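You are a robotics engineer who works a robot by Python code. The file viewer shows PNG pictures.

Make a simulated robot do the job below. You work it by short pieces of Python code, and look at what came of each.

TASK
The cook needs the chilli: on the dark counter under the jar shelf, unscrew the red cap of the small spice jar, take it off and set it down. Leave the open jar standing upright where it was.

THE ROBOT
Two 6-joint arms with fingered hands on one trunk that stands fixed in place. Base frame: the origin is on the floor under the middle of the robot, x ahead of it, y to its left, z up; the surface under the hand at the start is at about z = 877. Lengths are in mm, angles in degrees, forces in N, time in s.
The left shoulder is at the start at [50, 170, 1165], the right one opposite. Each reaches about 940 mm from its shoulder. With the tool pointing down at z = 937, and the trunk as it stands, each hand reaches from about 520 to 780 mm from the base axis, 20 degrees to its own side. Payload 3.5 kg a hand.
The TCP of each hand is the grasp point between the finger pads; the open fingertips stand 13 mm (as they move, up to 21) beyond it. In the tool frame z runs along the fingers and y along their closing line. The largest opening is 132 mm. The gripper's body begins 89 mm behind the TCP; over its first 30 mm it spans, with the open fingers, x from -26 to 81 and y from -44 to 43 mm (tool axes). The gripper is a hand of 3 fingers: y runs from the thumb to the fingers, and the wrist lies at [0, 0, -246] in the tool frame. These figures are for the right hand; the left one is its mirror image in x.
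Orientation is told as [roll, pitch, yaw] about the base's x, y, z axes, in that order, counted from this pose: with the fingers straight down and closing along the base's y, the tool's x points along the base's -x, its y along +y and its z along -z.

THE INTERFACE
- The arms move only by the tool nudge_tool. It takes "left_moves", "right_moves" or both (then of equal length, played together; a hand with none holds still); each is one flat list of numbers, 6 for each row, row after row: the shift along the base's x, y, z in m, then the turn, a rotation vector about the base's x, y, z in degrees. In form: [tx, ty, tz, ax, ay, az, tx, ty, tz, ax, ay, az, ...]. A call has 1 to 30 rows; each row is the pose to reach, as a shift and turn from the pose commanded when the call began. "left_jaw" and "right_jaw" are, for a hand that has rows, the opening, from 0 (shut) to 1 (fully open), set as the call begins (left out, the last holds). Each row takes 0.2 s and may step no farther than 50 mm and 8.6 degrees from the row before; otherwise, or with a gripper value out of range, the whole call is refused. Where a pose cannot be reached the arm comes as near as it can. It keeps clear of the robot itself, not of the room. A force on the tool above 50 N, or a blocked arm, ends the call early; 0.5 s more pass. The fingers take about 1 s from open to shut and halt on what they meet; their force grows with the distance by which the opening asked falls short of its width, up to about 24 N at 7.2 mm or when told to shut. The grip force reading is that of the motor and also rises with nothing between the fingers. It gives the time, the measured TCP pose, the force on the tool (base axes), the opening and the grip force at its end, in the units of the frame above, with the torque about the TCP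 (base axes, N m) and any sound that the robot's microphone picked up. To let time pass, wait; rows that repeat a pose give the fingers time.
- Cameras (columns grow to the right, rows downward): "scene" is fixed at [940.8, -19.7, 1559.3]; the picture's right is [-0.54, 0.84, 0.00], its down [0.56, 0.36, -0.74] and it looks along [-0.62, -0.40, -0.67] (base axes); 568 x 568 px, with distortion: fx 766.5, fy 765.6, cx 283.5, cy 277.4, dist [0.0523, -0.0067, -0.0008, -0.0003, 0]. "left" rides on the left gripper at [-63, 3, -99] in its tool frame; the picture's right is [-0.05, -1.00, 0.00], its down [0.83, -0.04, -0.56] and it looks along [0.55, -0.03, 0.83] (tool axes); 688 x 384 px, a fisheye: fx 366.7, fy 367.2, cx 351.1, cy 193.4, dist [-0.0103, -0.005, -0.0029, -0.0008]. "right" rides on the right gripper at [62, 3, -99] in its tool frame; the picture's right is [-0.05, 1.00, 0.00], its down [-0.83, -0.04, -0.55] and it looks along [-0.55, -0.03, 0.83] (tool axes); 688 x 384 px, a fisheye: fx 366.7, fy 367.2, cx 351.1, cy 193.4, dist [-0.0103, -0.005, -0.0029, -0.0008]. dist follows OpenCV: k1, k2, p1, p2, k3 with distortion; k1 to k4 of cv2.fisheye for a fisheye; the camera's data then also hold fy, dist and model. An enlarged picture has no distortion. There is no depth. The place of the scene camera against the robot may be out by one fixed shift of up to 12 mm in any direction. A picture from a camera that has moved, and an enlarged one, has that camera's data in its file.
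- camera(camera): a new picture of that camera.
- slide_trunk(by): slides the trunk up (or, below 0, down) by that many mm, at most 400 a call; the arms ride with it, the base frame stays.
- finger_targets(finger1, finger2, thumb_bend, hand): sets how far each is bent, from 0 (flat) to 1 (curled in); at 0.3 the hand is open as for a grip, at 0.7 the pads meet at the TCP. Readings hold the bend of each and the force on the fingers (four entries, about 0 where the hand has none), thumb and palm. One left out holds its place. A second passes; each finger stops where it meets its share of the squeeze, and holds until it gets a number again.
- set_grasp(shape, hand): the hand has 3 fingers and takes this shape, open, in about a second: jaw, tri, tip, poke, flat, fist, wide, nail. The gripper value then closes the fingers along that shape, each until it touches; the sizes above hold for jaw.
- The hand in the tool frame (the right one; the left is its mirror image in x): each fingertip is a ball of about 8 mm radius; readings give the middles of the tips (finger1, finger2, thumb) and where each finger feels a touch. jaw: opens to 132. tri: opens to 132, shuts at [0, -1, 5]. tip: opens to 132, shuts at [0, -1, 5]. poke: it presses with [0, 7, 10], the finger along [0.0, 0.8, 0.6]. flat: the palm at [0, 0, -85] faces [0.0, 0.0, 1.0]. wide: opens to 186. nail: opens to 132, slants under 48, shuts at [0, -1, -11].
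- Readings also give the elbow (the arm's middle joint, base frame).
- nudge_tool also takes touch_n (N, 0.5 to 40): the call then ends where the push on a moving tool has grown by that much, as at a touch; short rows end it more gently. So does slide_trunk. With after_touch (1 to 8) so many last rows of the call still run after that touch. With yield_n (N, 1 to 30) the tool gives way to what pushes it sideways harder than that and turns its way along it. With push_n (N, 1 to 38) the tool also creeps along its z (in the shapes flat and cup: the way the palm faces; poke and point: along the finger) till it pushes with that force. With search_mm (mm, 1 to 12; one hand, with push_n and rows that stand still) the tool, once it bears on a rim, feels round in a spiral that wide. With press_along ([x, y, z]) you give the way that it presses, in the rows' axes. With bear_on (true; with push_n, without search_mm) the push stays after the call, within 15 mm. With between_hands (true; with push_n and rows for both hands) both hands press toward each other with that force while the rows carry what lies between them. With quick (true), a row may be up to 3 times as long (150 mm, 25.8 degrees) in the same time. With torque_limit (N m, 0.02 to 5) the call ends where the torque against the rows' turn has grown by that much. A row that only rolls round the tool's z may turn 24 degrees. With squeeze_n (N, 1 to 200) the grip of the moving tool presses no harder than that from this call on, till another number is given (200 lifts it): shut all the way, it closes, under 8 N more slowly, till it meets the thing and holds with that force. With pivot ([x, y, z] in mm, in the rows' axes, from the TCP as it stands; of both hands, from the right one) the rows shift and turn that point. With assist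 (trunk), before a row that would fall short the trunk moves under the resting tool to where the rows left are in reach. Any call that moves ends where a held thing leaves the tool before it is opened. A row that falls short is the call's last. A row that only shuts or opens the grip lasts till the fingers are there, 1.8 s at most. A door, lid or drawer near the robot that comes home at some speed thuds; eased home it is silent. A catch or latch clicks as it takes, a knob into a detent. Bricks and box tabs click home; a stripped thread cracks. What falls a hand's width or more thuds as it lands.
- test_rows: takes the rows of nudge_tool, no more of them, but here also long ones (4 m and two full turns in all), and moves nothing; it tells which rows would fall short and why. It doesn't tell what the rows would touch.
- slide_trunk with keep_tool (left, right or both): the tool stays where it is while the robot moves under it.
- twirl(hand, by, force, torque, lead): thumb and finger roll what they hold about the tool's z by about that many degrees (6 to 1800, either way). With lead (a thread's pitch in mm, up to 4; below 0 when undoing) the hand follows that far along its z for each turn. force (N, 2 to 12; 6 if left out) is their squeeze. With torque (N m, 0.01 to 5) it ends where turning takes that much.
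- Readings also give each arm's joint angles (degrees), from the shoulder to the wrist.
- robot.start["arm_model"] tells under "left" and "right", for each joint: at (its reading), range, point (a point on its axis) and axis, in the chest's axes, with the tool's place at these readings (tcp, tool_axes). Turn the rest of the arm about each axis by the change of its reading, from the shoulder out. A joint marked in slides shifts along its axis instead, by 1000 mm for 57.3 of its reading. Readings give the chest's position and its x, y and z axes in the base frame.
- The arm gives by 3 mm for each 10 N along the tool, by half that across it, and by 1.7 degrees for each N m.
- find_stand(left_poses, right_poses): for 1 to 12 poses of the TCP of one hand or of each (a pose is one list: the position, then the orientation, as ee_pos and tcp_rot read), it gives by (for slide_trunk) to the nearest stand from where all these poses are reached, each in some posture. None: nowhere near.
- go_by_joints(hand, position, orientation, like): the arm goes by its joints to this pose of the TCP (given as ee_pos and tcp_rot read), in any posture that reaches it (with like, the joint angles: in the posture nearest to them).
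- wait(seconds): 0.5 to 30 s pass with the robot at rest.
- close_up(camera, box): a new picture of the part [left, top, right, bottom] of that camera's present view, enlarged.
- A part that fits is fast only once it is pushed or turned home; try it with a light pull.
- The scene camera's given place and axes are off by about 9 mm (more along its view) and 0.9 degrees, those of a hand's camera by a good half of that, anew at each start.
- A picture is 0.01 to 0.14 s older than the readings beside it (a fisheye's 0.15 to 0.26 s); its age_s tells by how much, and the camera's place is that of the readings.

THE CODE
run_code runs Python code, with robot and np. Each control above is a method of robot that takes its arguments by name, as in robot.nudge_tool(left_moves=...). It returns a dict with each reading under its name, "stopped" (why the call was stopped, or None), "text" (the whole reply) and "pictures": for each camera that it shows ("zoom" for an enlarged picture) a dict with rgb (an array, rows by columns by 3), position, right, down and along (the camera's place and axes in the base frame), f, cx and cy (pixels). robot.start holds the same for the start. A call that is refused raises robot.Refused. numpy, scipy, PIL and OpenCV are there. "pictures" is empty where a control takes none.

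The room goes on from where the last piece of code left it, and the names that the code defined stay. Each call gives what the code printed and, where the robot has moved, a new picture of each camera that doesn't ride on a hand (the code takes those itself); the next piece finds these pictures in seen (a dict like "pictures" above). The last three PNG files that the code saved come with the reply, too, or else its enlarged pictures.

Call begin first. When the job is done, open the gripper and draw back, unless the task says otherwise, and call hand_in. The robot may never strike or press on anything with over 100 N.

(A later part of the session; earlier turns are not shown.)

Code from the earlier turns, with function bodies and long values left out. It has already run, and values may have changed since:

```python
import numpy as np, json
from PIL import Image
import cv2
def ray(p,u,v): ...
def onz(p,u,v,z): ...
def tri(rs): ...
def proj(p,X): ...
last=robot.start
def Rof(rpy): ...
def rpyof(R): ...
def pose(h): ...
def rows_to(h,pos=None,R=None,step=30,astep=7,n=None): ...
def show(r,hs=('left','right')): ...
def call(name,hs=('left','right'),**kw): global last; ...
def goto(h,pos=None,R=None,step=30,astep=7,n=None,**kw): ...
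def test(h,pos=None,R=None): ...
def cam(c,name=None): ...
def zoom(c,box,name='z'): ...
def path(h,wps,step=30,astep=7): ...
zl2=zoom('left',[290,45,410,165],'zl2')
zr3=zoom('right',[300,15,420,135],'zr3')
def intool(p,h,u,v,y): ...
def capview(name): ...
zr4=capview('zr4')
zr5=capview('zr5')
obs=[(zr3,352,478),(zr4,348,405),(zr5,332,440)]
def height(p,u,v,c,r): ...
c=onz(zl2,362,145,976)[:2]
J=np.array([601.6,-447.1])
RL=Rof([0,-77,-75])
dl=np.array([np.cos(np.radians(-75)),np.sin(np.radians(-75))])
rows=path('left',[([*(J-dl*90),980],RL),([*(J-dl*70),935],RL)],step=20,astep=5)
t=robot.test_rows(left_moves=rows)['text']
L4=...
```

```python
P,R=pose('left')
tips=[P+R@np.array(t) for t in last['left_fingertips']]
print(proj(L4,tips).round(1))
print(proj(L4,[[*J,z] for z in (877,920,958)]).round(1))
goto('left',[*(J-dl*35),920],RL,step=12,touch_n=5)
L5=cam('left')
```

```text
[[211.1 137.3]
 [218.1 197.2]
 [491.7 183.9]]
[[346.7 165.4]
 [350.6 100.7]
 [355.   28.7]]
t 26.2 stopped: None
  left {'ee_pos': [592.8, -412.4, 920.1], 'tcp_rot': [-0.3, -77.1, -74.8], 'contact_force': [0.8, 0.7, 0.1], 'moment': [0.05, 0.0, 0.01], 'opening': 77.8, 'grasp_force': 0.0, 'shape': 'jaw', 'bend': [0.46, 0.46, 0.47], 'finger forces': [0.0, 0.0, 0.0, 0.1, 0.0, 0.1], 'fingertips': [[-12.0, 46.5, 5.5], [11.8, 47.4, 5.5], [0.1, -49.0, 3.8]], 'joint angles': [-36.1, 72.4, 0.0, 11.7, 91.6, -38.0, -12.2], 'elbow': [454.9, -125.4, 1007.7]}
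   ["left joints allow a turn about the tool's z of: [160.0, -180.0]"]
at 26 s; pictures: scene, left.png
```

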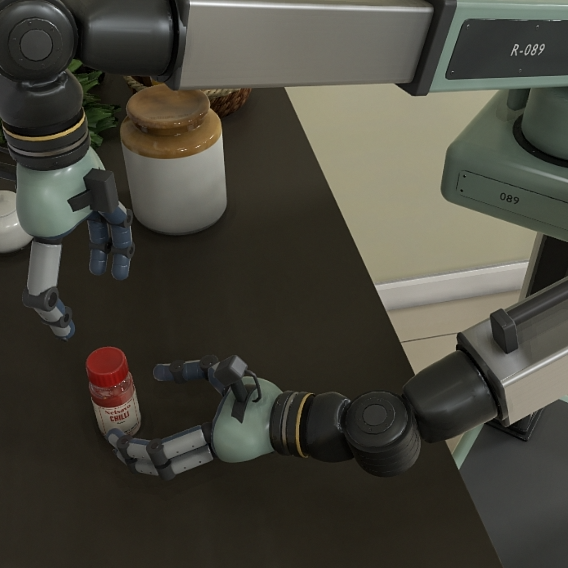

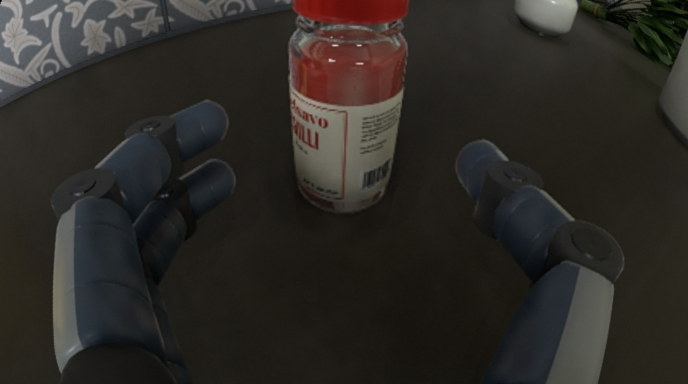

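```python
goto('left',[*(J-dl*3),917],RL,step=10,touch_n=4)
L6=cam('left')
P,R=pose('left')
print([(P+R@np.array(t)).round(1) for t in last['left_fingertips']])
print(proj(L6,[[*J,z] for z in (877,917,958)]).round(1))
zs=zoom('scene',[40,320,240,520],'zs')
```

```text
t 28.0 stopped: None
  left {'ee_pos': [599.6, -445.4, 915.6], 'tcp_rot': [-0.3, -77.1, -74.8], 'contact_force': [0.8, -0.1, -0.1], 'moment': [-0.04, 0.0, 0.01], 'opening': 77.8, 'grasp_force': 0.1, 'shape': 'jaw', 'bend': [0.46, 0.46, 0.47], 'finger forces': [0.1, 0.1, 0.0, 0.0, 0.0, 0.0], 'fingertips': [[-12.0, 46.5, 5.5], [11.8, 47.4, 5.5], [0.1, -49.0, 3.8]], 'joint angles': [-38.0, 72.8, 0.0, 13.1, 91.8, -36.1, -11.6], 'elbow': [462.0, -153.7, 1005.2]}
   ["left joints allow a turn about the tool's z of: [160.0, -180.0]"]
[array([ 646.6, -441.2,  926. ]), array([ 646.1, -435.8,  902.8]), array([ 553.2, -461.6,  914.7])]
[[343.4 246.1]
 [348.  174.1]
 [355.6  57.4]]
at 28 s; pictures: scene, left.png, zs.png
```

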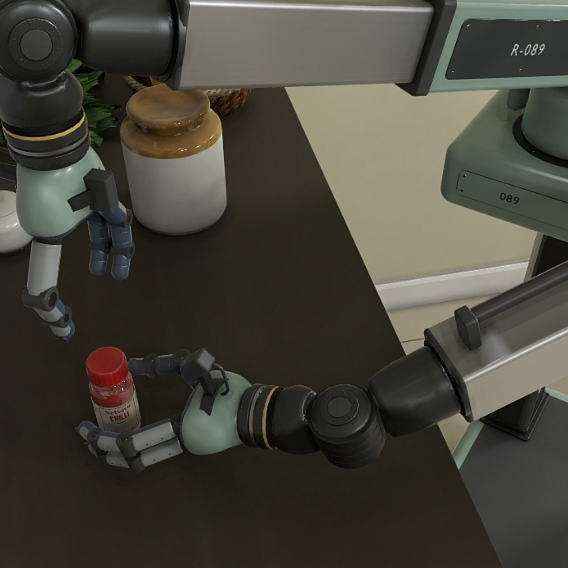

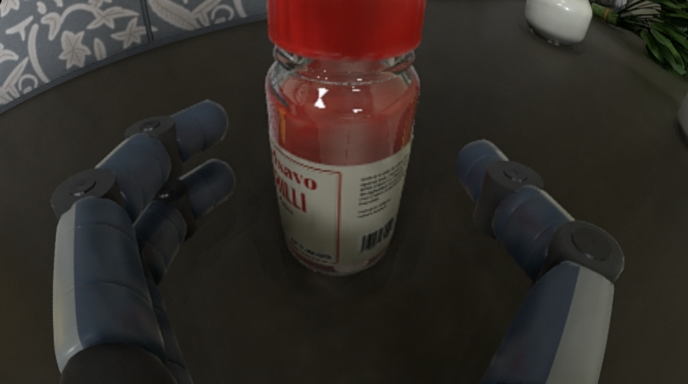

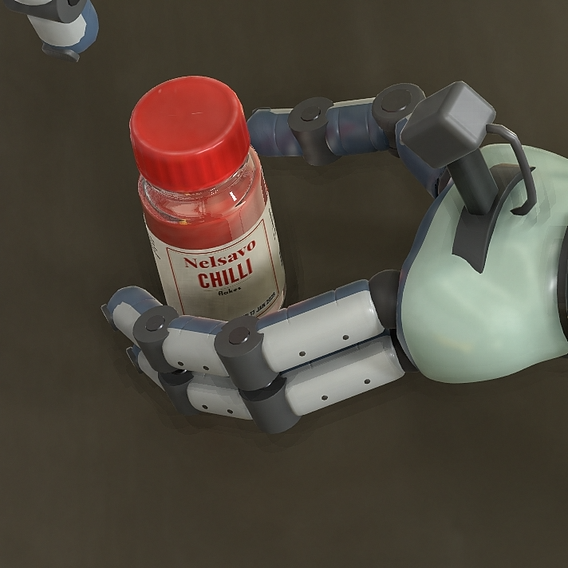

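```python
call('nudge_tool',hs=('left',),left_moves=[0.0012,0.0008,0.001,0,0,0]*2)
call('nudge_tool',hs=('left',),left_moves=[0,0,0,0,0,0]*6,left_jaw=0.0,squeeze_n=5)
L7=cam('left')
```

```text
t 28.8 stopped: None
  left {'ee_pos': [602.1, -444.9, 917.2], 'tcp_rot': [-0.3, -77.1, -74.7], 'contact_force': [0.5, 0.1, -0.3], 'moment': [-0.02, 0.0, -0.01], 'opening': 77.8, 'grasp_force': 0.0, 'shape': 'jaw', 'bend': [0.46, 0.46, 0.47], 'finger forces': [0.1, 0.1, 0.0, 0.0, 0.0, 0.0], 'fingertips': [[-12.0, 46.5, 5.5], [11.8, 47.4, 5.5], [0.1, -49.0, 3.8]], 'joint angles': [-37.9, 72.9, 0.0, 13.2, 91.5, -36.2, -11.4], 'elbow': [467.0, -151.7, 1002.2]}
   ["left joints allow a turn about the tool's z of: [160.0, -180.0]"]
t 31.7 stopped: None
  left {'ee_pos': [601.9, -445.0, 917.2], 'tcp_rot': [-0.5, -77.2, -74.6], 'contact_force': [0.5, -1.2, 0.0], 'mean force': [-0.22, -0.35, 0.16], 'moment': [0.01, 0.01, 0.01], 'opening': 38.7, 'grasp_force': 5.1, 'shape': 'jaw', 'bend': [0.59, 0.58, 0.58], 'finger forces': [2.1, 2.2, 0.0, 0.1, 4.8, 0.0], 'fingertips': [[-12.2, 27.2, 4.9], [11.6, 26.6, 5.0], [-0.7, -28.2, 3.4]], 'touch': [[-11.0, 19.9, 5.3], [12.0, 20.8, 4.7], [0.1, -21.7, 5.6]], 'joint angles': [-37.9, 72.9, 0.0, 13.2, 91.6, -36.2, -11.4], 'elbow': [467.0, -151.7, 1002.2]}
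   ["left joints allow a turn about the tool's z of: [160.0, -180.0]"]
at 32 s; pictures: scene, left.png
```

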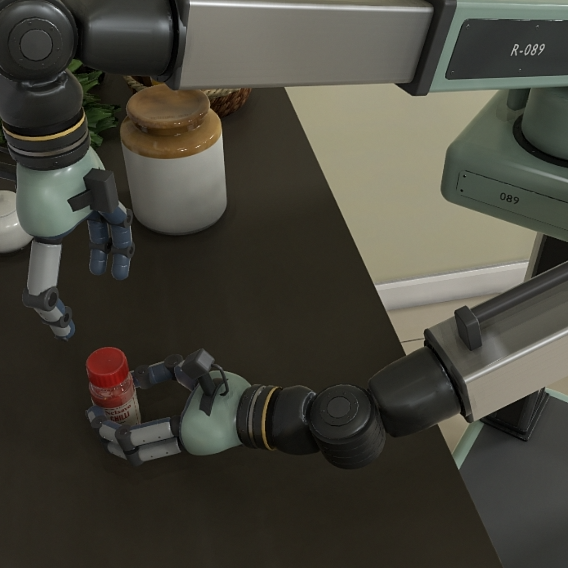

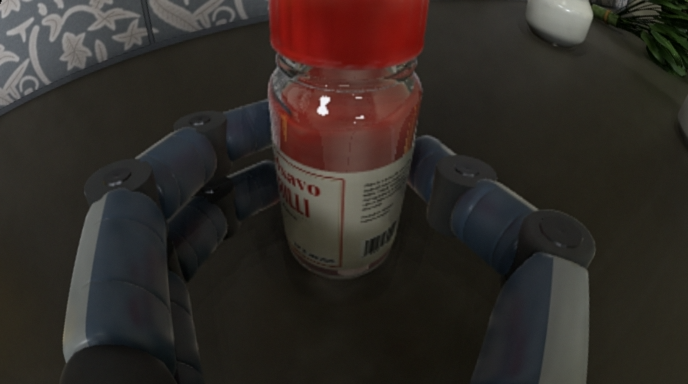

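```python
call('nudge_tool',hs=('left',),left_moves=[0,0,0,0,0,0]*5,left_jaw=0.0,squeeze_n=200)
RR=Rof([0,0,-255])
goto('right',[*J,1000],RR,step=15,touch_n=5)
R6=cam('right');L8=cam('left')
P,R=pose('right')
tips=[P+R@np.array(t) for t in last['right_fingertips']]
print(proj(R6,tips).round(1), proj(R6,[*J,975]))
```

```text
t 32.8 stopped: None
  left {'ee_pos': [602.0, -444.9, 917.2], 'tcp_rot': [-0.5, -77.2, -74.6], 'contact_force': [-0.3, -1.0, 0.9], 'mean force': [-0.52, -0.64, 0.84], 'moment': [-0.01, -0.03, -0.02], 'opening': 36.7, 'grasp_force': 24.2, 'shape': 'jaw', 'bend': [0.59, 0.59, 0.59], 'finger forces': [10.8, 10.6, 0.0, 0.0, 21.9, 0.1], 'fingertips': [[-12.5, 26.7, 4.7], [11.1, 26.1, 4.9], [0.3, -27.6, 5.1]], 'touch': [[-10.8, 21.2, 4.0], [12.3, 21.0, 4.4], [0.1, -20.9, 3.9]], 'joint angles': [-37.9, 72.9, 0.0, 13.2, 91.6, -36.2, -11.4], 'elbow': [466.8, -151.7, 1002.9]}
   ["left joints allow a turn about the tool's z of: [160.0, -180.0]"]
t 36.0 stopped: None
  right {'ee_pos': [600.8, -447.8, 1001.3], 'tcp_rot': [0.3, -0.1, 104.7], 'contact_force': [0.4, 0.8, -0.7], 'moment': [0.0, 0.05, -0.03], 'opening': 65.3, 'grasp_force': 0.0, 'shape': 'jaw', 'bend': [0.5, 0.5, 0.5], 'finger forces': [0.0, 0.0, 0.0, 0.1, 0.0, 0.0], 'fingertips': [[11.8, 39.9, 4.5], [-12.5, 40.1, 4.5], [0.2, -42.3, 4.1]], 'joint angles': [26.6, 97.7, 0.0, 11.6, -0.2, -97.9, 138.7], 'elbow': [514.3, -400.5, 1235.1]}
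   ["right joints allow a turn about the tool's z of: [30.0, -310.0]"]
[[470.6 140.3]
 [463.3 201.6]
 [228.8 182.1]] [[347.54715752 148.02085904]]
at 36 s; pictures: scene, right.png, left.png
```

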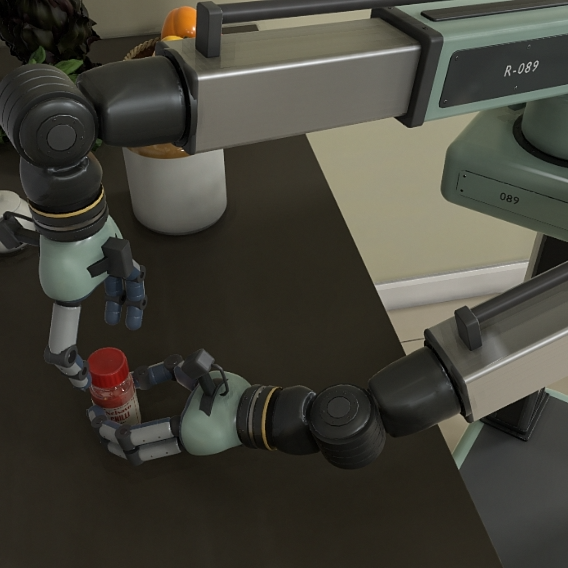

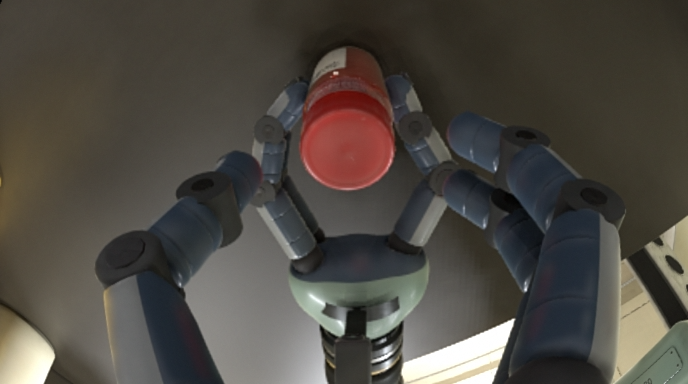

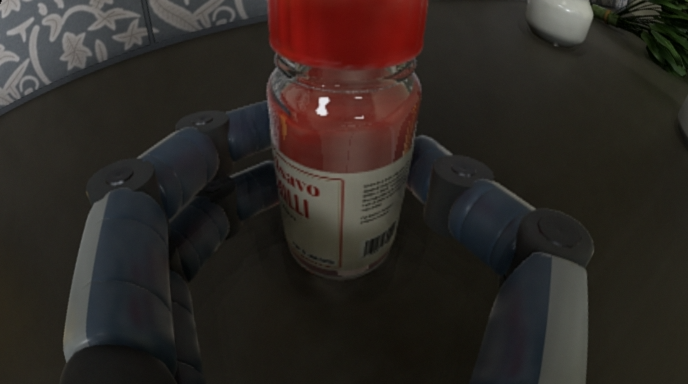

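```python
goto('right',[*J,970],RR,step=10,touch_n=4)
R7=cam('right');L9=cam('left')
zs=zoom('scene',[20,290,220,490],'zs')
```

```text
t 37.8 stopped: None
  right {'ee_pos': [601.8, -445.0, 968.8], 'tcp_rot': [0.2, -0.1, 104.7], 'contact_force': [-0.8, 0.0, -0.1], 'moment': [0.01, -0.01, 0.0], 'opening': 65.3, 'grasp_force': 0.0, 'shape': 'jaw', 'bend': [0.5, 0.5, 0.5], 'finger forces': [0.0, 0.0, 0.0, 0.0, 0.0, 0.0], 'fingertips': [[11.8, 39.9, 4.5], [-12.5, 40.1, 4.5], [0.2, -42.3, 4.1]], 'joint angles': [26.5, 94.8, 0.0, 11.4, -0.2, -95.0, 138.9], 'elbow': [510.6, -399.9, 1208.2]}
   ["right joints allow a turn about the tool's z of: [30.0, -310.0]"]
at 38 s; pictures: scene, right.png, left.png, zs.png
```

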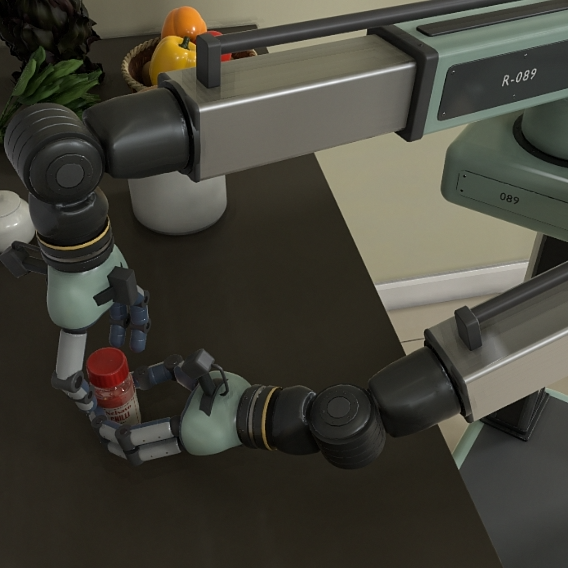

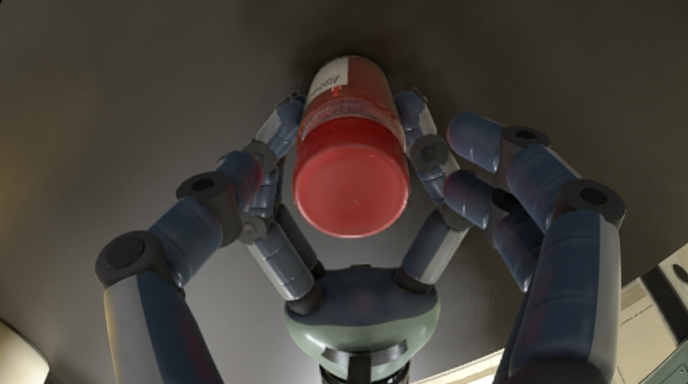

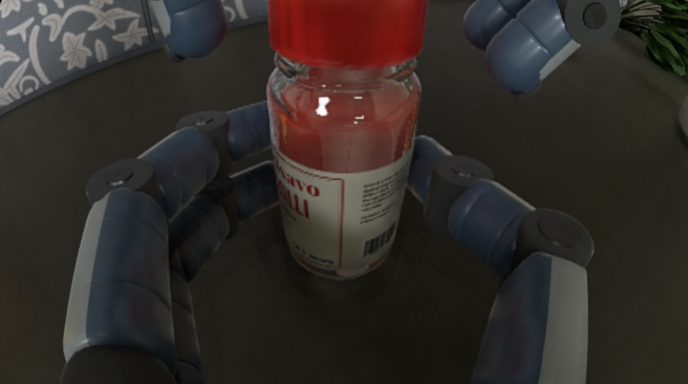

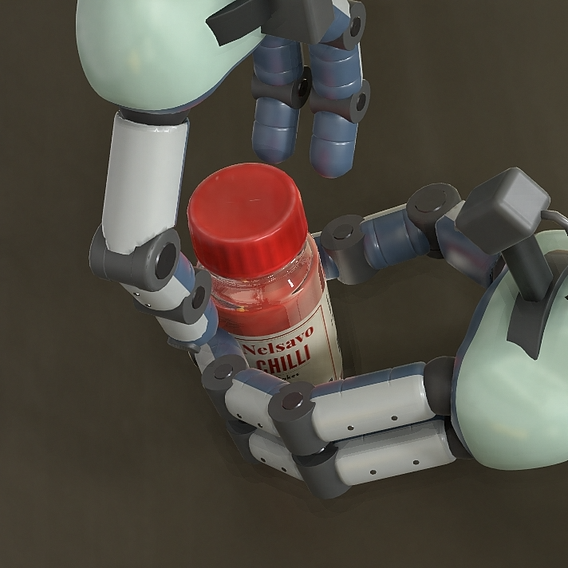

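```python
call('nudge_tool',hs=('right',),right_moves=[0,-0.0017,0.002,0,0,0]*2)
call('nudge_tool',right_moves=[0,0,0,0,0,0]*6,right_jaw=0.0,squeeze_n=5)
R8=cam('right');L10=cam('left')
```

```text
t 38.3 stopped: None
  right {'ee_pos': [601.6, -448.0, 971.3], 'tcp_rot': [0.2, -0.1, 104.7], 'contact_force': [0.5, 0.4, -0.8], 'moment': [0.0, -0.03, 0.0], 'opening': 65.3, 'grasp_force': 0.1, 'shape': 'jaw', 'bend': [0.5, 0.5, 0.5], 'finger forces': [0.1, 0.0, 0.0, 0.0, 0.0, 0.0], 'fingertips': [[11.8, 39.9, 4.5], [-12.5, 40.1, 4.5], [0.2, -42.3, 4.1]], 'joint angles': [26.6, 95.0, 0.0, 11.5, -0.1, -95.1, 138.7], 'elbow': [514.0, -402.4, 1209.5]}
   ["right joints allow a turn about the tool's z of: [30.0, -310.0]"]
t 40.8 stopped: None
  left {'ee_pos': [601.8, -444.7, 917.1], 'tcp_rot': [-0.7, -76.7, -74.4], 'contact_force': [1.4, 0.0, 1.5], 'mean force': [0.2, -0.37, 0.64], 'moment': [0.01, -0.01, 0.01], 'opening': 36.6, 'grasp_force': 23.7, 'shape': 'jaw', 'bend': [0.59, 0.59, 0.59], 'finger forces': [11.8, 11.4, 0.1, 0.1, 21.7, 0.0], 'fingertips': [[-12.5, 26.7, 4.7], [11.1, 26.1, 4.9], [0.3, -27.6, 5.1]], 'touch': [[-11.2, 20.5, 4.3], [11.6, 21.0, 5.2], [0.0, -20.5, 3.9]], 'joint angles': [-37.9, 73.1, 0.0, 13.1, 90.5, -36.1, -10.4], 'elbow': [467.7, -152.5, 1002.4]}
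  right {'ee_pos': [601.4, -448.1, 971.2], 'tcp_rot': [0.4, -0.1, 105.2], 'contact_force': [-0.4, -0.8, -0.5], 'mean force': [-0.17, -0.23, 0.16], 'moment': [0.05, -0.03, -0.01], 'opening': 31.8, 'grasp_force': 3.0, 'shape': 'jaw', 'bend': [0.63, 0.61, 0.58], 'finger forces': [1.6, 2.3, 0.0, 0.0, 3.0, 0.0], 'fingertips': [[12.1, 19.3, 5.3], [-12.1, 22.4, 5.0], [-0.5, -29.0, 4.0]], 'touch': [[7.0, 13.6, 4.1], [-9.9, 16.2, 5.3], [-2.4, -20.2, 3.9]], 'joint angles': [26.7, 94.9, 0.0, 11.5, -0.1, -95.2, 138.2], 'elbow': [513.7, -403.2, 1212.0]}
   ["right joints allow a turn about the tool's z of: [30.0, -310.0]"]
at 41 s; pictures: scene, right.png, left.png
```

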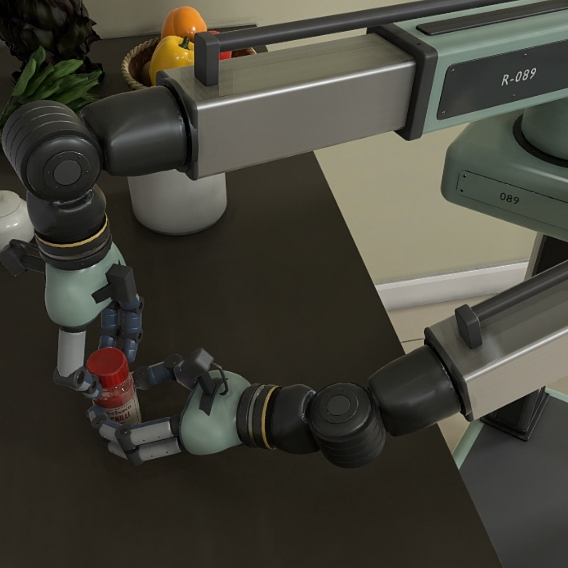

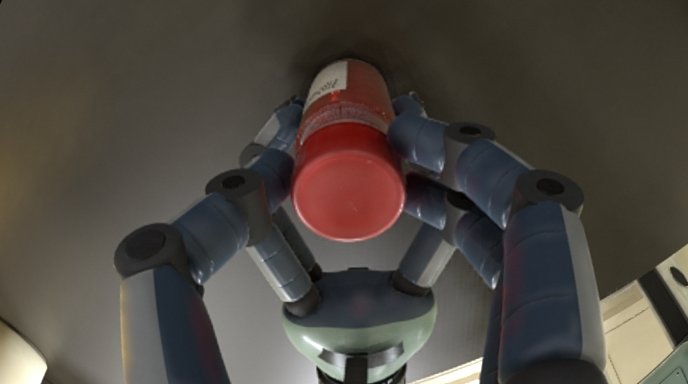

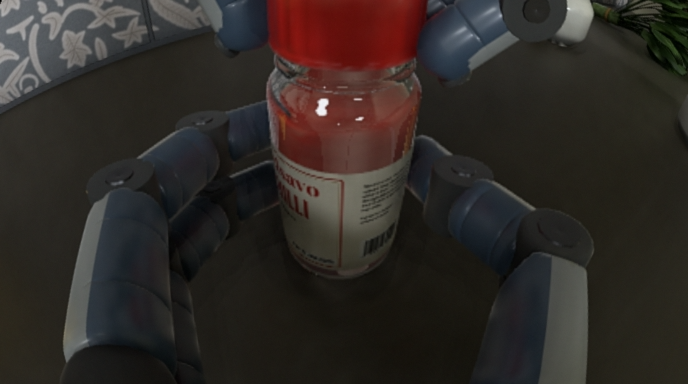

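```python
def circ(h='right'):
    T=np.array(last[h+'_fingertips'])[:,:2]
    A=2*(T[1:]-T[0]);b=(T[1:]**2).sum(1)-(T[0]**2).sum();c=np.linalg.solve(A,b)
    P,R=pose(h);w=P+R@np.array([*c,4.5])
    print('centre tool',c.round(1),'r',np.linalg.norm(T[0]-c).round(1),'base',w.round(1));return c,w
c_,w=circ()
call('nudge_tool',hs=('right',),right_moves=[0,0,0,0,0,0]*3,right_jaw=0.38)
call('nudge_tool',hs=('right',),right_moves=[0.0012,0.0026,0,0,0,0]*3)
call('nudge_tool',right_moves=[0,0,0,0,0,0]*6,right_jaw=0.0,squeeze_n=5)
c_,w=circ()
```

```text
centre tool [-3.  -2.6] r 26.6 base [ 603.  -444.5  966.7]
t 42.2 stopped: None
  right {'ee_pos': [601.6, -448.0, 971.3], 'tcp_rot': [0.3, -0.1, 105.2], 'contact_force': [0.1, -0.6, -0.4], 'mean force': [-0.46, 0.04, -0.09], 'moment': [-0.02, 0.0, 0.0], 'opening': 50.6, 'grasp_force': 0.1, 'shape': 'jaw', 'bend': [0.55, 0.55, 0.55], 'finger forces': [0.0, 0.1, 0.1, 0.0, 0.0, 0.0], 'fingertips': [[12.5, 32.8, 4.9], [-11.9, 33.7, 4.9], [-0.3, -34.3, 3.8]], 'joint angles': [26.7, 95.0, 0.0, 11.5, -0.1, -95.2, 138.2], 'elbow': [516.3, -403.8, 1212.6]}
   ["right joints allow a turn about the tool's z of: [30.0, -310.0]"]
t 42.9 stopped: None
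  right {'ee_pos': [602.4, -446.0, 970.1], 'tcp_rot': [0.3, -0.1, 105.2], 'contact_force': [0.1, 0.5, 0.3], 'mean force': [-0.03, 0.17, -0.18], 'moment': [0.01, -0.04, 0.03], 'opening': 50.6, 'grasp_force': 0.1, 'shape': 'jaw', 'bend': [0.55, 0.55, 0.55], 'finger forces': [0.1, 0.1, 0.1, 0.0, 0.1, 0.1], 'fingertips': [[11.8, 33.8, 5.2], [-11.9, 33.7, 4.9], [-0.3, -34.3, 3.8]], 'joint angles': [26.3, 94.9, 0.0, 11.5, -0.1, -95.1, 138.5], 'elbow': [515.2, -401.9, 1210.0]}
   ["right joints allow a turn about the tool's z of: [30.0, -310.0]"]
t 45.4 stopped: None
  left {'ee_pos': [600.3, -444.4, 918.0], 'tcp_rot': [-0.4, -76.6, -74.9], 'contact_force': [0.1, 1.9, 1.6], 'mean force': [-0.1, 0.01, 1.1], 'moment': [-0.01, -0.05, -0.01], 'opening': 36.7, 'grasp_force': 24.7, 'shape': 'jaw', 'bend': [0.6, 0.59, 0.59], 'finger forces': [11.6, 11.2, 0.0, 0.1, 23.3, 0.0], 'fingertips': [[-12.3, 24.9, 5.2], [11.1, 26.1, 4.9], [0.3, -27.6, 5.1]], 'touch': [[-11.1, 20.0, 3.9], [11.6, 20.7, 3.5], [-0.1, -20.5, 4.1]], 'joint angles': [-37.9, 73.1, 0.0, 13.1, 90.5, -36.1, -10.4], 'elbow': [464.9, -153.4, 1006.6]}
  right {'ee_pos': [602.3, -445.9, 970.1], 'tcp_rot': [0.3, -0.1, 105.2], 'contact_force': [0.5, -0.3, -0.1], 'mean force': [0.54, -0.01, 0.13], 'moment': [-0.03, 0.0, 0.01], 'opening': 33.0, 'grasp_force': 4.5, 'shape': 'jaw', 'bend': [0.6, 0.6, 0.6], 'finger forces': [2.0, 1.6, 0.0, 0.0, 4.7, 0.1], 'fingertips': [[11.7, 24.7, 5.1], [-12.4, 25.5, 5.0], [0.3, -24.7, 4.1]], 'touch': [[8.9, 19.2, 4.8], [-7.9, 18.5, 5.0], [-1.1, -18.0, 3.2]], 'joint angles': [26.3, 94.9, 0.0, 11.5, -0.1, -95.1, 138.5], 'elbow': [513.4, -400.9, 1211.8]}
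   ["right joints allow a turn about the tool's z of: [30.0, -310.0]"]
centre tool [-1.1  1.6] r 26.4 base [ 600.4 -445.2  965.6]
at 45 s; pictures: scene
```

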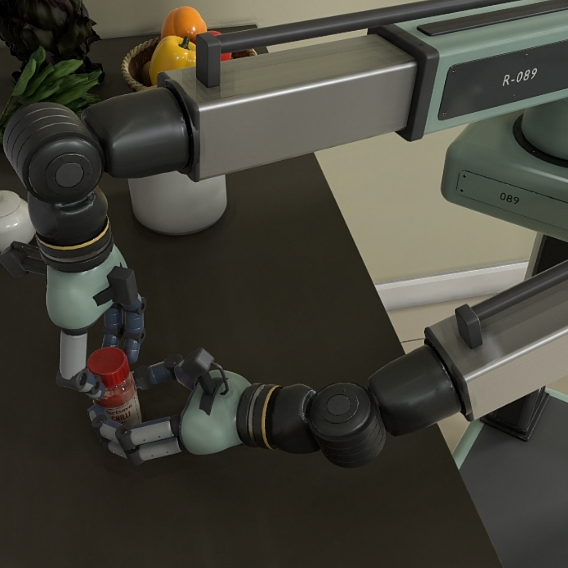

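```python
call('nudge_tool',right_moves=[0,0,0,0,0,0]*5,right_jaw=0.0,squeeze_n=200)
circ()
La=cam('left','la')
call('nudge_tool',right_moves=[x for i in range(1,11) for x in (0,0,0,0,0,3.0*i)],torque_limit=1.2)
circ()
Lb=cam('left','lb');Rb=cam('right')
```

```text
t 46.5 stopped: None
  left {'ee_pos': [600.2, -444.2, 918.0], 'tcp_rot': [-0.3, -76.6, -74.7], 'contact_force': [-0.1, 0.5, 1.4], 'mean force': [-0.64, 0.06, 1.12], 'moment': [0.01, -0.09, 0.04], 'opening': 36.7, 'grasp_force': 24.5, 'shape': 'jaw', 'bend': [0.6, 0.59, 0.59], 'finger forces': [11.6, 11.3, 0.0, 0.1, 23.4, 0.0], 'fingertips': [[-12.3, 24.9, 5.2], [11.1, 26.1, 4.9], [0.3, -27.6, 5.1]], 'touch': [[-11.2, 20.2, 3.3], [11.8, 21.8, 3.4], [0.5, -21.0, 5.1]], 'joint angles': [-38.0, 73.1, 0.0, 13.1, 90.5, -36.0, -10.5], 'elbow': [464.9, -153.4, 1006.6]}
  right {'ee_pos': [602.3, -445.9, 969.6], 'tcp_rot': [0.1, -0.1, 105.1], 'contact_force': [0.7, -0.3, 0.7], 'mean force': [0.85, 0.26, -0.11], 'moment': [0.0, 0.0, -0.05], 'opening': 32.4, 'grasp_force': 24.3, 'shape': 'jaw', 'bend': [0.61, 0.61, 0.61], 'finger forces': [10.9, 11.0, 0.0, 0.0, 21.5, 0.1], 'fingertips': [[12.1, 23.9, 5.0], [-11.4, 23.5, 5.1], [0.3, -22.6, 3.3]], 'touch': [[8.3, 19.0, 5.1], [-7.8, 20.1, 5.3], [-1.0, -18.1, 4.0]], 'joint angles': [26.3, 94.9, 0.0, 11.5, -0.1, -95.1, 138.5], 'elbow': [514.4, -397.5, 1207.5]}
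   ["right joints allow a turn about the tool's z of: [30.0, -310.0]"]
centre tool [0.7 2. ] r 24.6 base [ 600.5 -447.1  965.1]
t 49.0 stopped: None
  left {'ee_pos': [602.4, -445.1, 918.4], 'tcp_rot': [-1.0, -76.5, -73.2], 'contact_force': [2.2, -3.0, 0.9], 'moment': [0.1, 0.07, 0.52], 'opening': 36.1, 'grasp_force': 24.6, 'shape': 'jaw', 'bend': [0.61, 0.61, 0.59], 'finger forces': [8.9, 14.6, 0.0, 0.1, 23.9, 0.1], 'fingertips': [[-11.7, 24.3, 3.8], [11.6, 23.7, 2.6], [-0.6, -28.1, 5.2]], 'touch': [[-10.6, 18.5, 3.0], [11.8, 19.1, 4.1], [-0.3, -22.7, 3.3]], 'joint angles': [-38.2, 73.1, 0.0, 13.1, 90.5, -35.0, -10.0], 'elbow': [462.9, -154.7, 1006.4]}
  right {'ee_pos': [602.0, -444.5, 970.9], 'tcp_rot': [0.1, -0.2, 134.4], 'contact_force': [-2.1, 1.0, -0.2], 'moment': [0.03, 0.06, -0.56], 'opening': 31.2, 'grasp_force': 24.1, 'shape': 'jaw', 'bend': [0.61, 0.61, 0.61], 'finger forces': [9.8, 14.4, 0.0, 0.1, 21.4, 0.0], 'fingertips': [[12.1, 23.9, 5.0], [-11.9, 23.5, 4.2], [0.3, -22.6, 3.3]], 'touch': [[9.2, 18.5, 4.8], [-9.3, 18.1, 4.6], [0.2, -17.0, 4.2]], 'joint angles': [26.3, 95.0, 0.0, 11.4, -0.1, -95.2, 109.3], 'elbow': [513.6, -402.8, 1212.0]}
   ["right joints allow a turn about the tool's z of: [60.0, -280.0]"]
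centre tool [0.5 2.1] r 24.7 base [ 600.8 -446.3  966.4]
at 49 s; pictures: scene, la.png, lb.png, right.png
```

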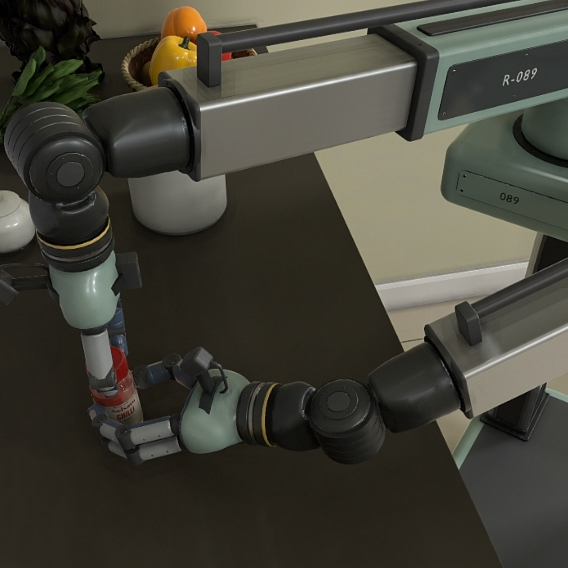

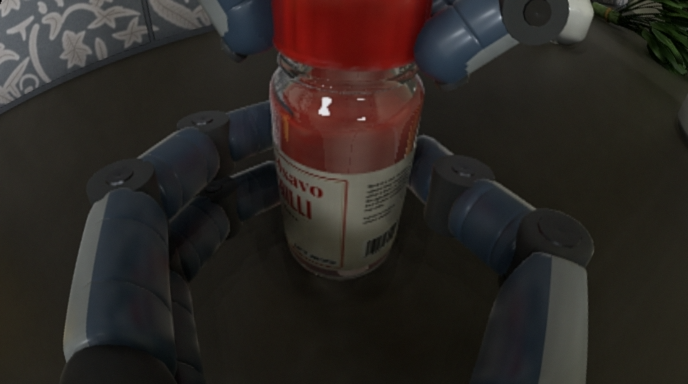

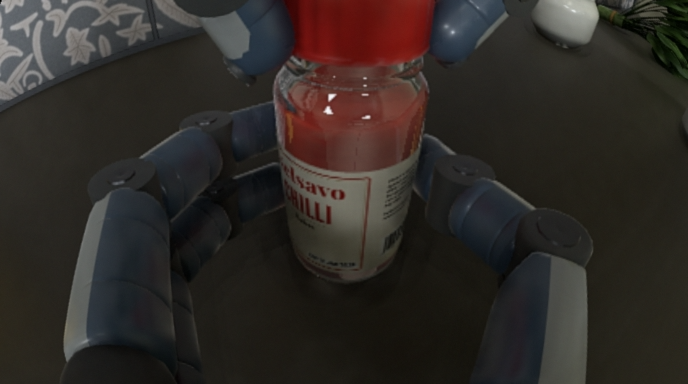

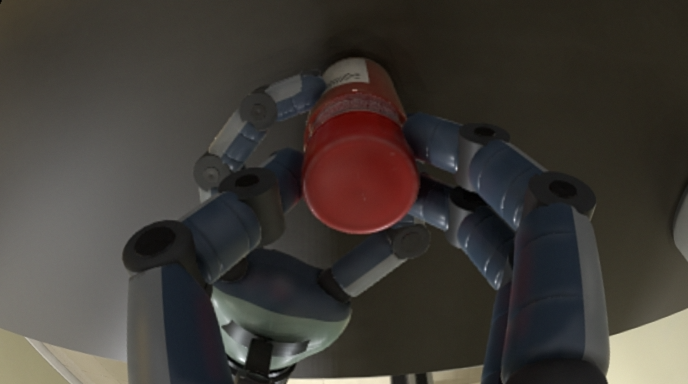

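```python
zc=zoom('right',[290,50,440,240],'zc')
zd=zoom('left',[250,40,460,300],'zd')
def topview(p,c,z,half=26,s=10):
    g=np.arange(-half,half,1/s);X,Y=np.meshgrid(c[0]+g,c[1]-g)
    uv=proj(p,np.stack([X.ravel(),Y.ravel(),np.full(X.size,z)],1)).reshape(*X.shape,2).astype(np.float32)
    return cv2.remap(p['rgb'],uv[...,0],uv[...,1],cv2.INTER_CUBIC)
Image.fromarray(np.hstack([topview(zr5,J,975),topview(zc,J,975)])).save('tv.png')
```

```text
at 49 s; pictures: zc.png, zd.png, tv.png
```

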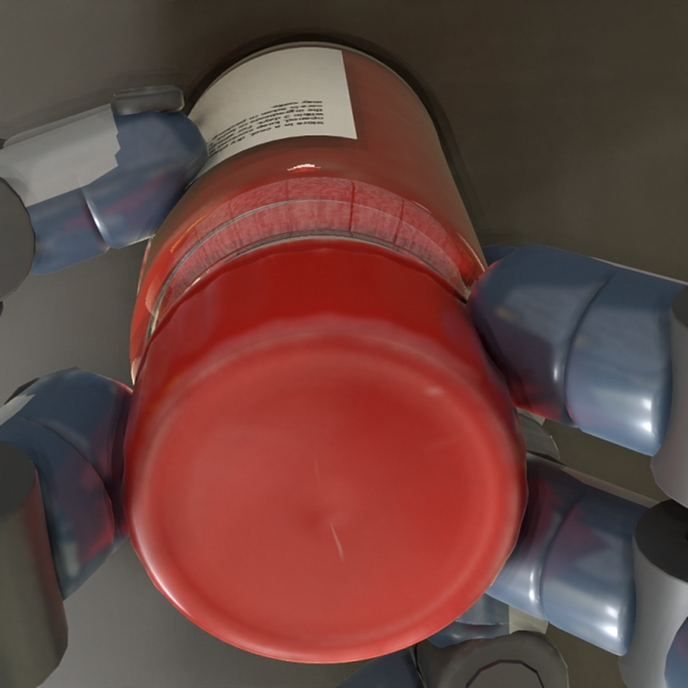

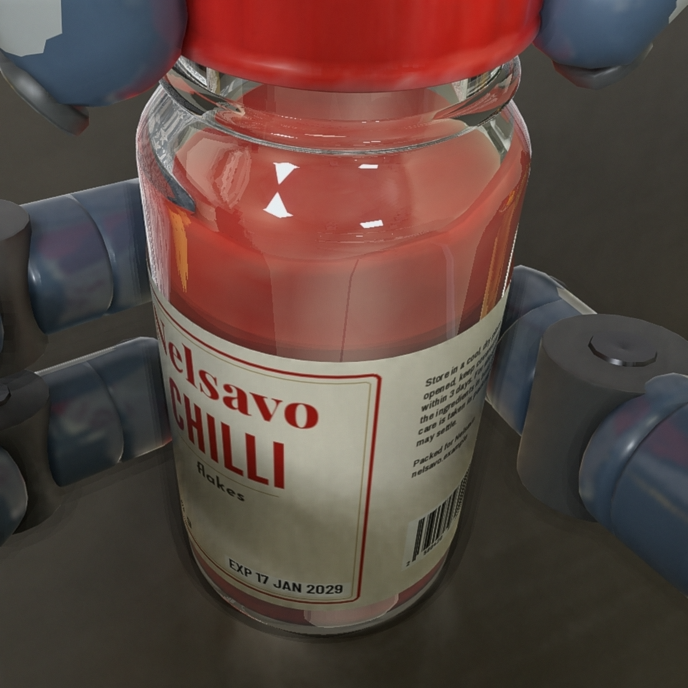

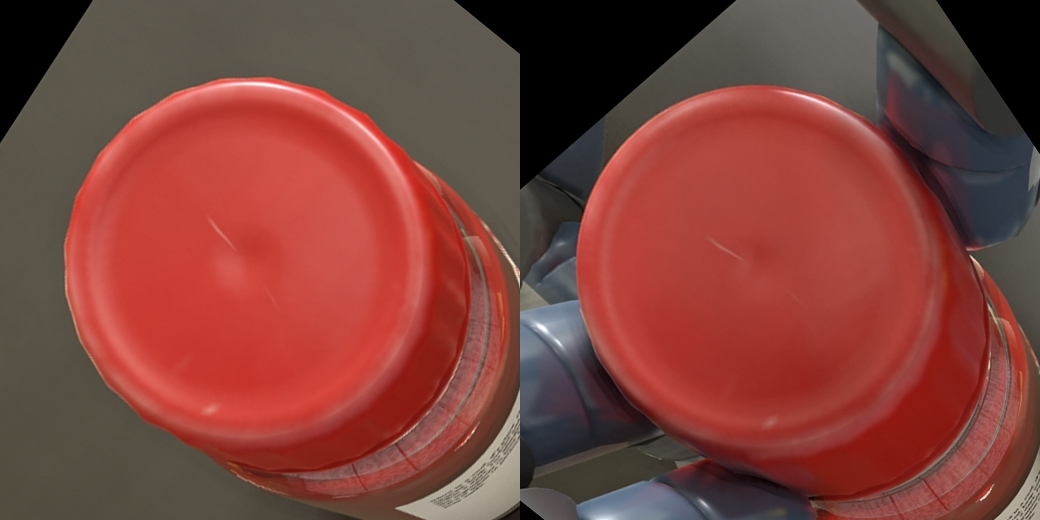

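```python
def brief(r):
    print(r['clock'],r['stopped'],'| Ryaw',r['right_tcp_rot'][2],'Rz',r['right_ee_pos'][2],'M',r['right_moment'],r['left_moment'],'F',r['right_contact_force'],'| ff',r['right_finger forces'][:5],r['left_finger forces'][:5],'open',r['right_opening'],r['left_opening'])
def q(name,**kw):
    global last
    r=getattr(robot,name)(**kw);last=r;brief(r);return r
q('wait',seconds=0.5)
for k in range(3):
    q('nudge_tool',right_moves=[0,0,0,0,0,1.5,0,0,0,0,0,3.0])
Lc=cam('left','lc');zc2=zoom('right',[290,50,440,240],'zc')
Image.fromarray(np.hstack([topview(zc,J,975),topview(zc2,J,975)])).save('tv.png')
```

```text
49.5 None | Ryaw 134.4 Rz 971.0 M [0.02, 0.02, -0.53] [0.06, 0.03, 0.56] F [-2.3, 2.7, -0.7] | ff [9.9, 14.4, 0.0, 0.0, 21.4] [8.9, 14.5, 0.0, 0.0, 23.9] open 31.2 36.4
50.5 None | Ryaw 137.1 Rz 970.9 M [0.01, 0.01, -0.53] [0.09, 0.05, 0.5] F [-3.0, 2.8, -0.9] | ff [9.7, 14.6, 0.0, 0.1, 21.6] [8.9, 13.9, 0.0, 0.0, 23.6] open 31.2 36.3
51.2 None | Ryaw 140.0 Rz 971.0 M [0.0, 0.06, -0.5] [0.07, 0.11, 0.48] F [-3.0, 1.2, 0.8] | ff [9.9, 14.5, 0.0, 0.0, 21.2] [9.8, 13.9, 0.0, 0.0, 23.6] open 31.2 36.4
51.9 None | Ryaw 143.4 Rz 970.9 M [0.02, 0.01, -0.38] [0.1, 0.04, 0.39] F [-2.0, 2.2, -0.1] | ff [9.8, 14.0, 0.0, 0.0, 22.0] [10.1, 13.8, 0.0, 0.1, 23.4] open 31.6 36.8
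at 52 s; pictures: scene, lc.png, zc.png, tv.png
```

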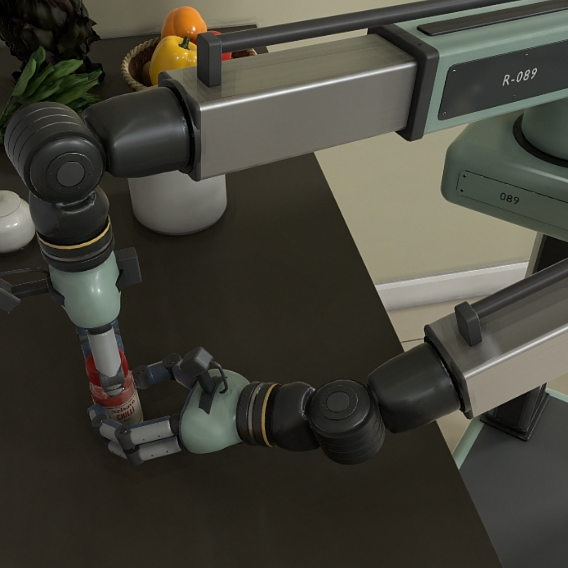

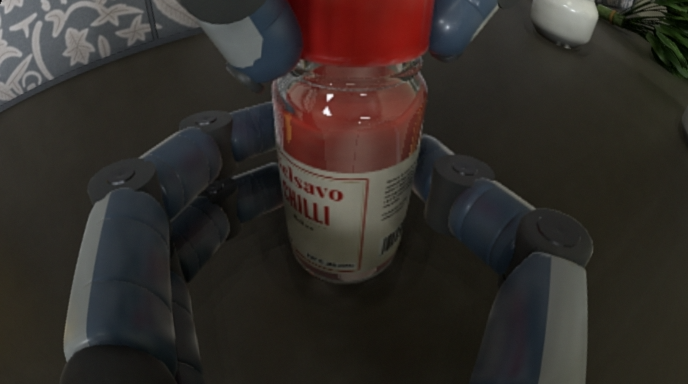

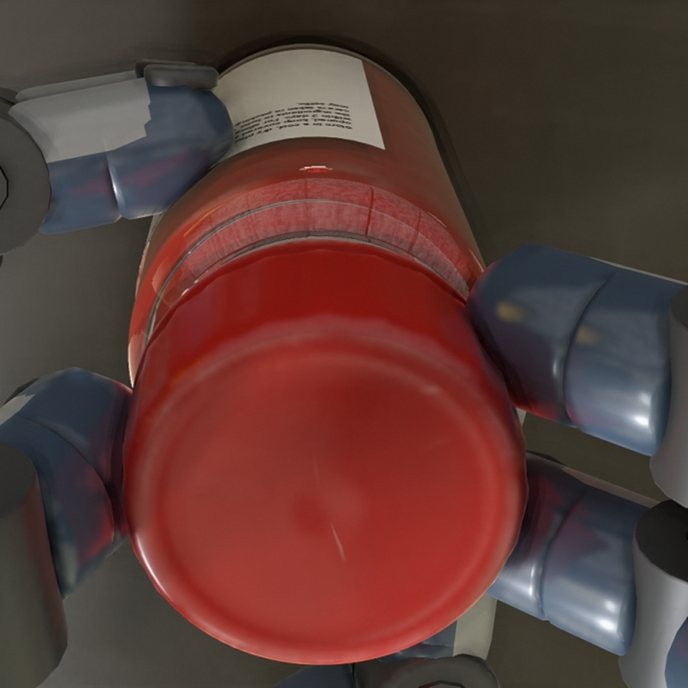

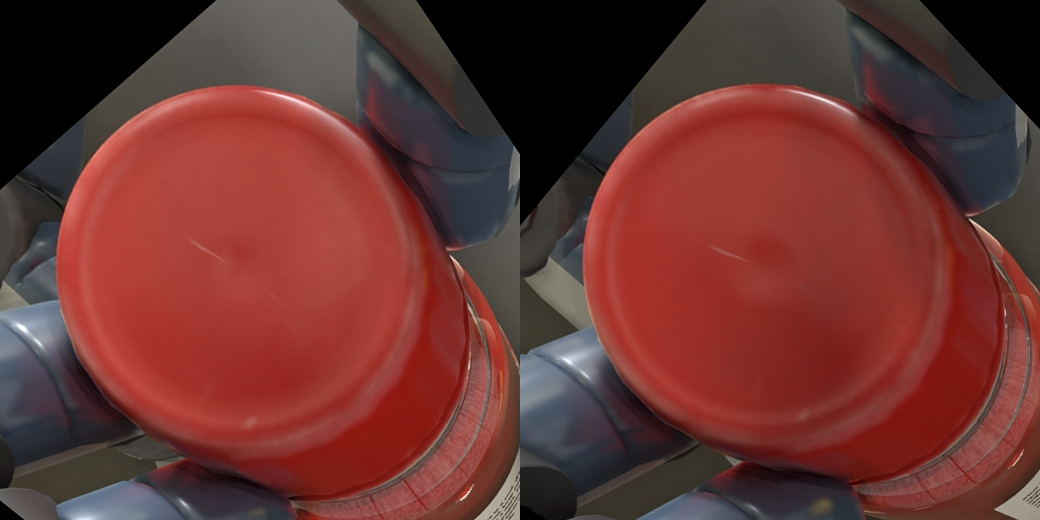

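```python
def turn(deg,dz=0,dxy=(0,0),st=6,**kw):
    n=int(np.ceil(abs(deg)/st))
    rows=[x for i in range(1,n+1) for x in (dxy[0]*i/n/1000,dxy[1]*i/n/1000,dz*i/n/1000,0,0,deg*i/n)]
    return q('nudge_tool',right_moves=rows,**kw)
turn(20,0,st=4,torque_limit=0.6)
turn(30,0.2,torque_limit=0.6)
turn(30,0.2,torque_limit=0.6)
q('wait',seconds=0.5); print(last['right_mean force'] if 'right_mean force' in last else '', last['right_ee_pos'],last['left_ee_pos'])
Ld=cam('left','ld');Rd=cam('right')
```

```text
53.4 None | Ryaw 164.0 Rz 971.6 M [0.03, 0.01, -0.07] [0.07, -0.02, 0.03] F [-0.4, 3.0, -0.6] | ff [11.0, 12.6, 0.1, 0.1, 23.7] [11.8, 11.3, 0.0, 0.0, 23.7] open 31.6 36.5
54.9 None | Ryaw -166.1 Rz 971.9 M [0.1, -0.05, -0.02] [0.07, 0.07, 0.05] F [-2.1, 2.7, 0.2] | ff [10.7, 11.6, 0.1, 0.1, 23.0] [12.5, 11.4, 0.0, 0.0, 23.0] open 31.2 36.5
56.4 None | Ryaw -136.2 Rz 971.8 M [0.05, 0.03, -0.03] [0.07, 0.03, 0.01] F [-2.0, 1.7, -0.1] | ff [11.1, 11.3, 0.0, 0.0, 22.5] [12.2, 12.0, 0.0, 0.0, 23.0] open 31.2 36.5
56.9 None | Ryaw -136.1 Rz 971.8 M [0.04, 0.04, -0.03] [0.09, 0.05, 0.04] F [-2.2, 3.3, 0.2] | ff [11.0, 11.3, 0.1, 0.0, 22.7] [12.3, 11.9, 0.0, 0.0, 23.0] open 31.2 36.5
[-1.41, 2.06, 0.65] [602.3, -443.9, 971.8] [602.5, -444.7, 918.3]
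at 57 s; pictures: scene, ld.png, right.png
```

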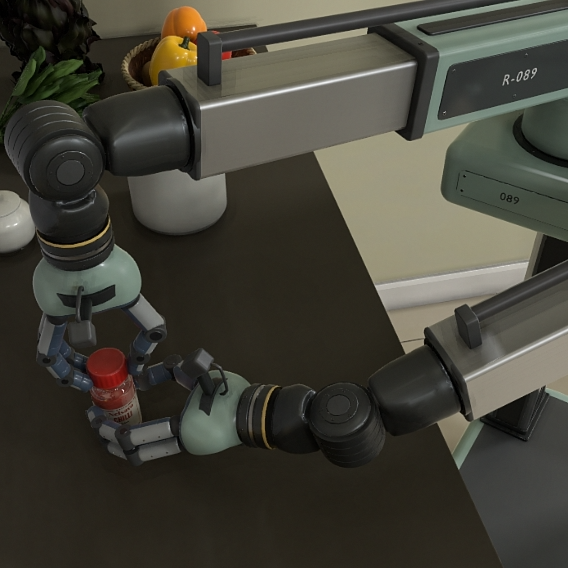

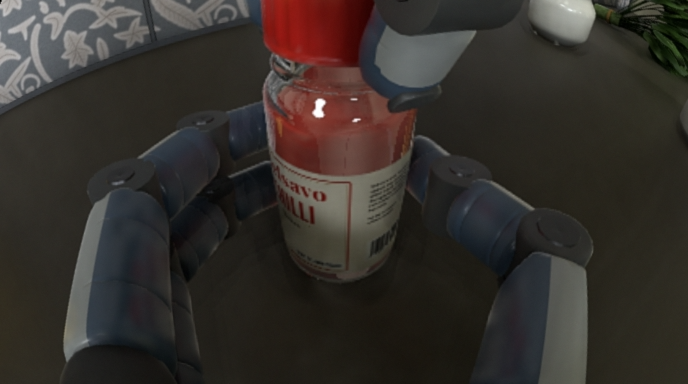

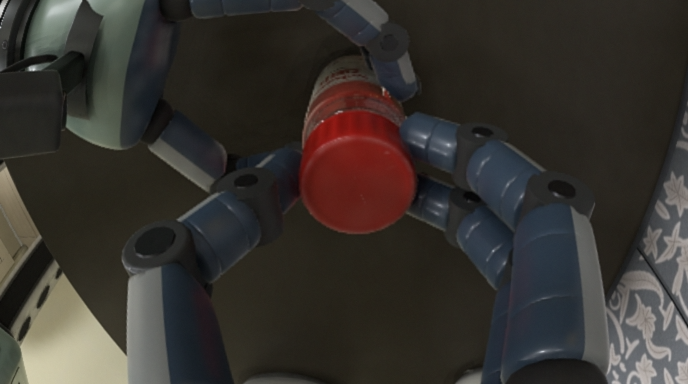

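```python
def piv():
    P,R=pose('right');return [float(x) for x in R@np.array([0.3,2.0,0])]
turn(44,0.4,dxy=(-0.6,0.9),torque_limit=0.4,pivot=piv())
for k in range(3):
    r=turn(44,0.4,torque_limit=0.4,pivot=piv())
    if r['stopped'] or np.linalg.norm(r['right_contact_force'])>7: break
q('wait',seconds=0.5); print(last['right_mean force'],last['left_mean force'], last['right_ee_pos'],last['left_ee_pos'],last['right_joint angles'])
Le=cam('left','le');Re=cam('right')
zs=zoom('scene',[55,330,175,450],'zs')
```

```text
59.1 None | Ryaw -91.9 Rz 972.6 M [0.04, 0.08, -0.04] [0.06, -0.03, 0.04] F [-1.1, 2.6, 0.7] | ff [12.0, 11.3, 0.0, 0.1, 22.0] [12.5, 11.9, 0.1, 0.1, 23.0] open 31.2 36.8
61.1 None | Ryaw -47.8 Rz 972.2 M [0.0, 0.04, -0.06] [0.08, -0.02, 0.03] F [-1.1, 2.8, 1.0] | ff [13.3, 12.4, 0.0, 0.0, 21.4] [12.4, 11.9, 0.1, 0.0, 23.2] open 31.0 36.8
63.2 None | Ryaw -3.7 Rz 973.1 M [0.04, 0.04, -0.04] [0.09, -0.04, 0.04] F [-0.9, 2.8, 1.3] | ff [13.6, 13.5, 0.1, 0.1, 21.3] [13.4, 11.8, 0.0, 0.1, 23.7] open 31.0 37.2
65.3 None | Ryaw 40.0 Rz 973.2 M [0.02, -0.01, -0.02] [0.06, -0.05, 0.05] F [-1.2, 3.2, 0.8] | ff [13.1, 13.7, 0.0, 0.0, 21.8] [11.3, 12.1, 0.0, 0.0, 22.1] open 31.0 36.5
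65.9 None | Ryaw 40.2 Rz 973.2 M [0.05, 0.01, 0.01] [0.07, -0.01, 0.02] F [0.6, 2.8, 0.2] | ff [13.1, 13.7, 0.0, 0.0, 21.8] [11.3, 12.3, 0.0, 0.1, 22.1] open 31.0 36.5
[-0.67, 2.59, 0.15] [1.16, -3.03, 0.5] [603.8, -447.2, 973.2] [602.2, -445.1, 918.3] [26.5, 95.2, 0.0, 11.6, 0.2, -95.3, -156.7]
at 66 s; pictures: scene, le.png, right.png, zs.png
```

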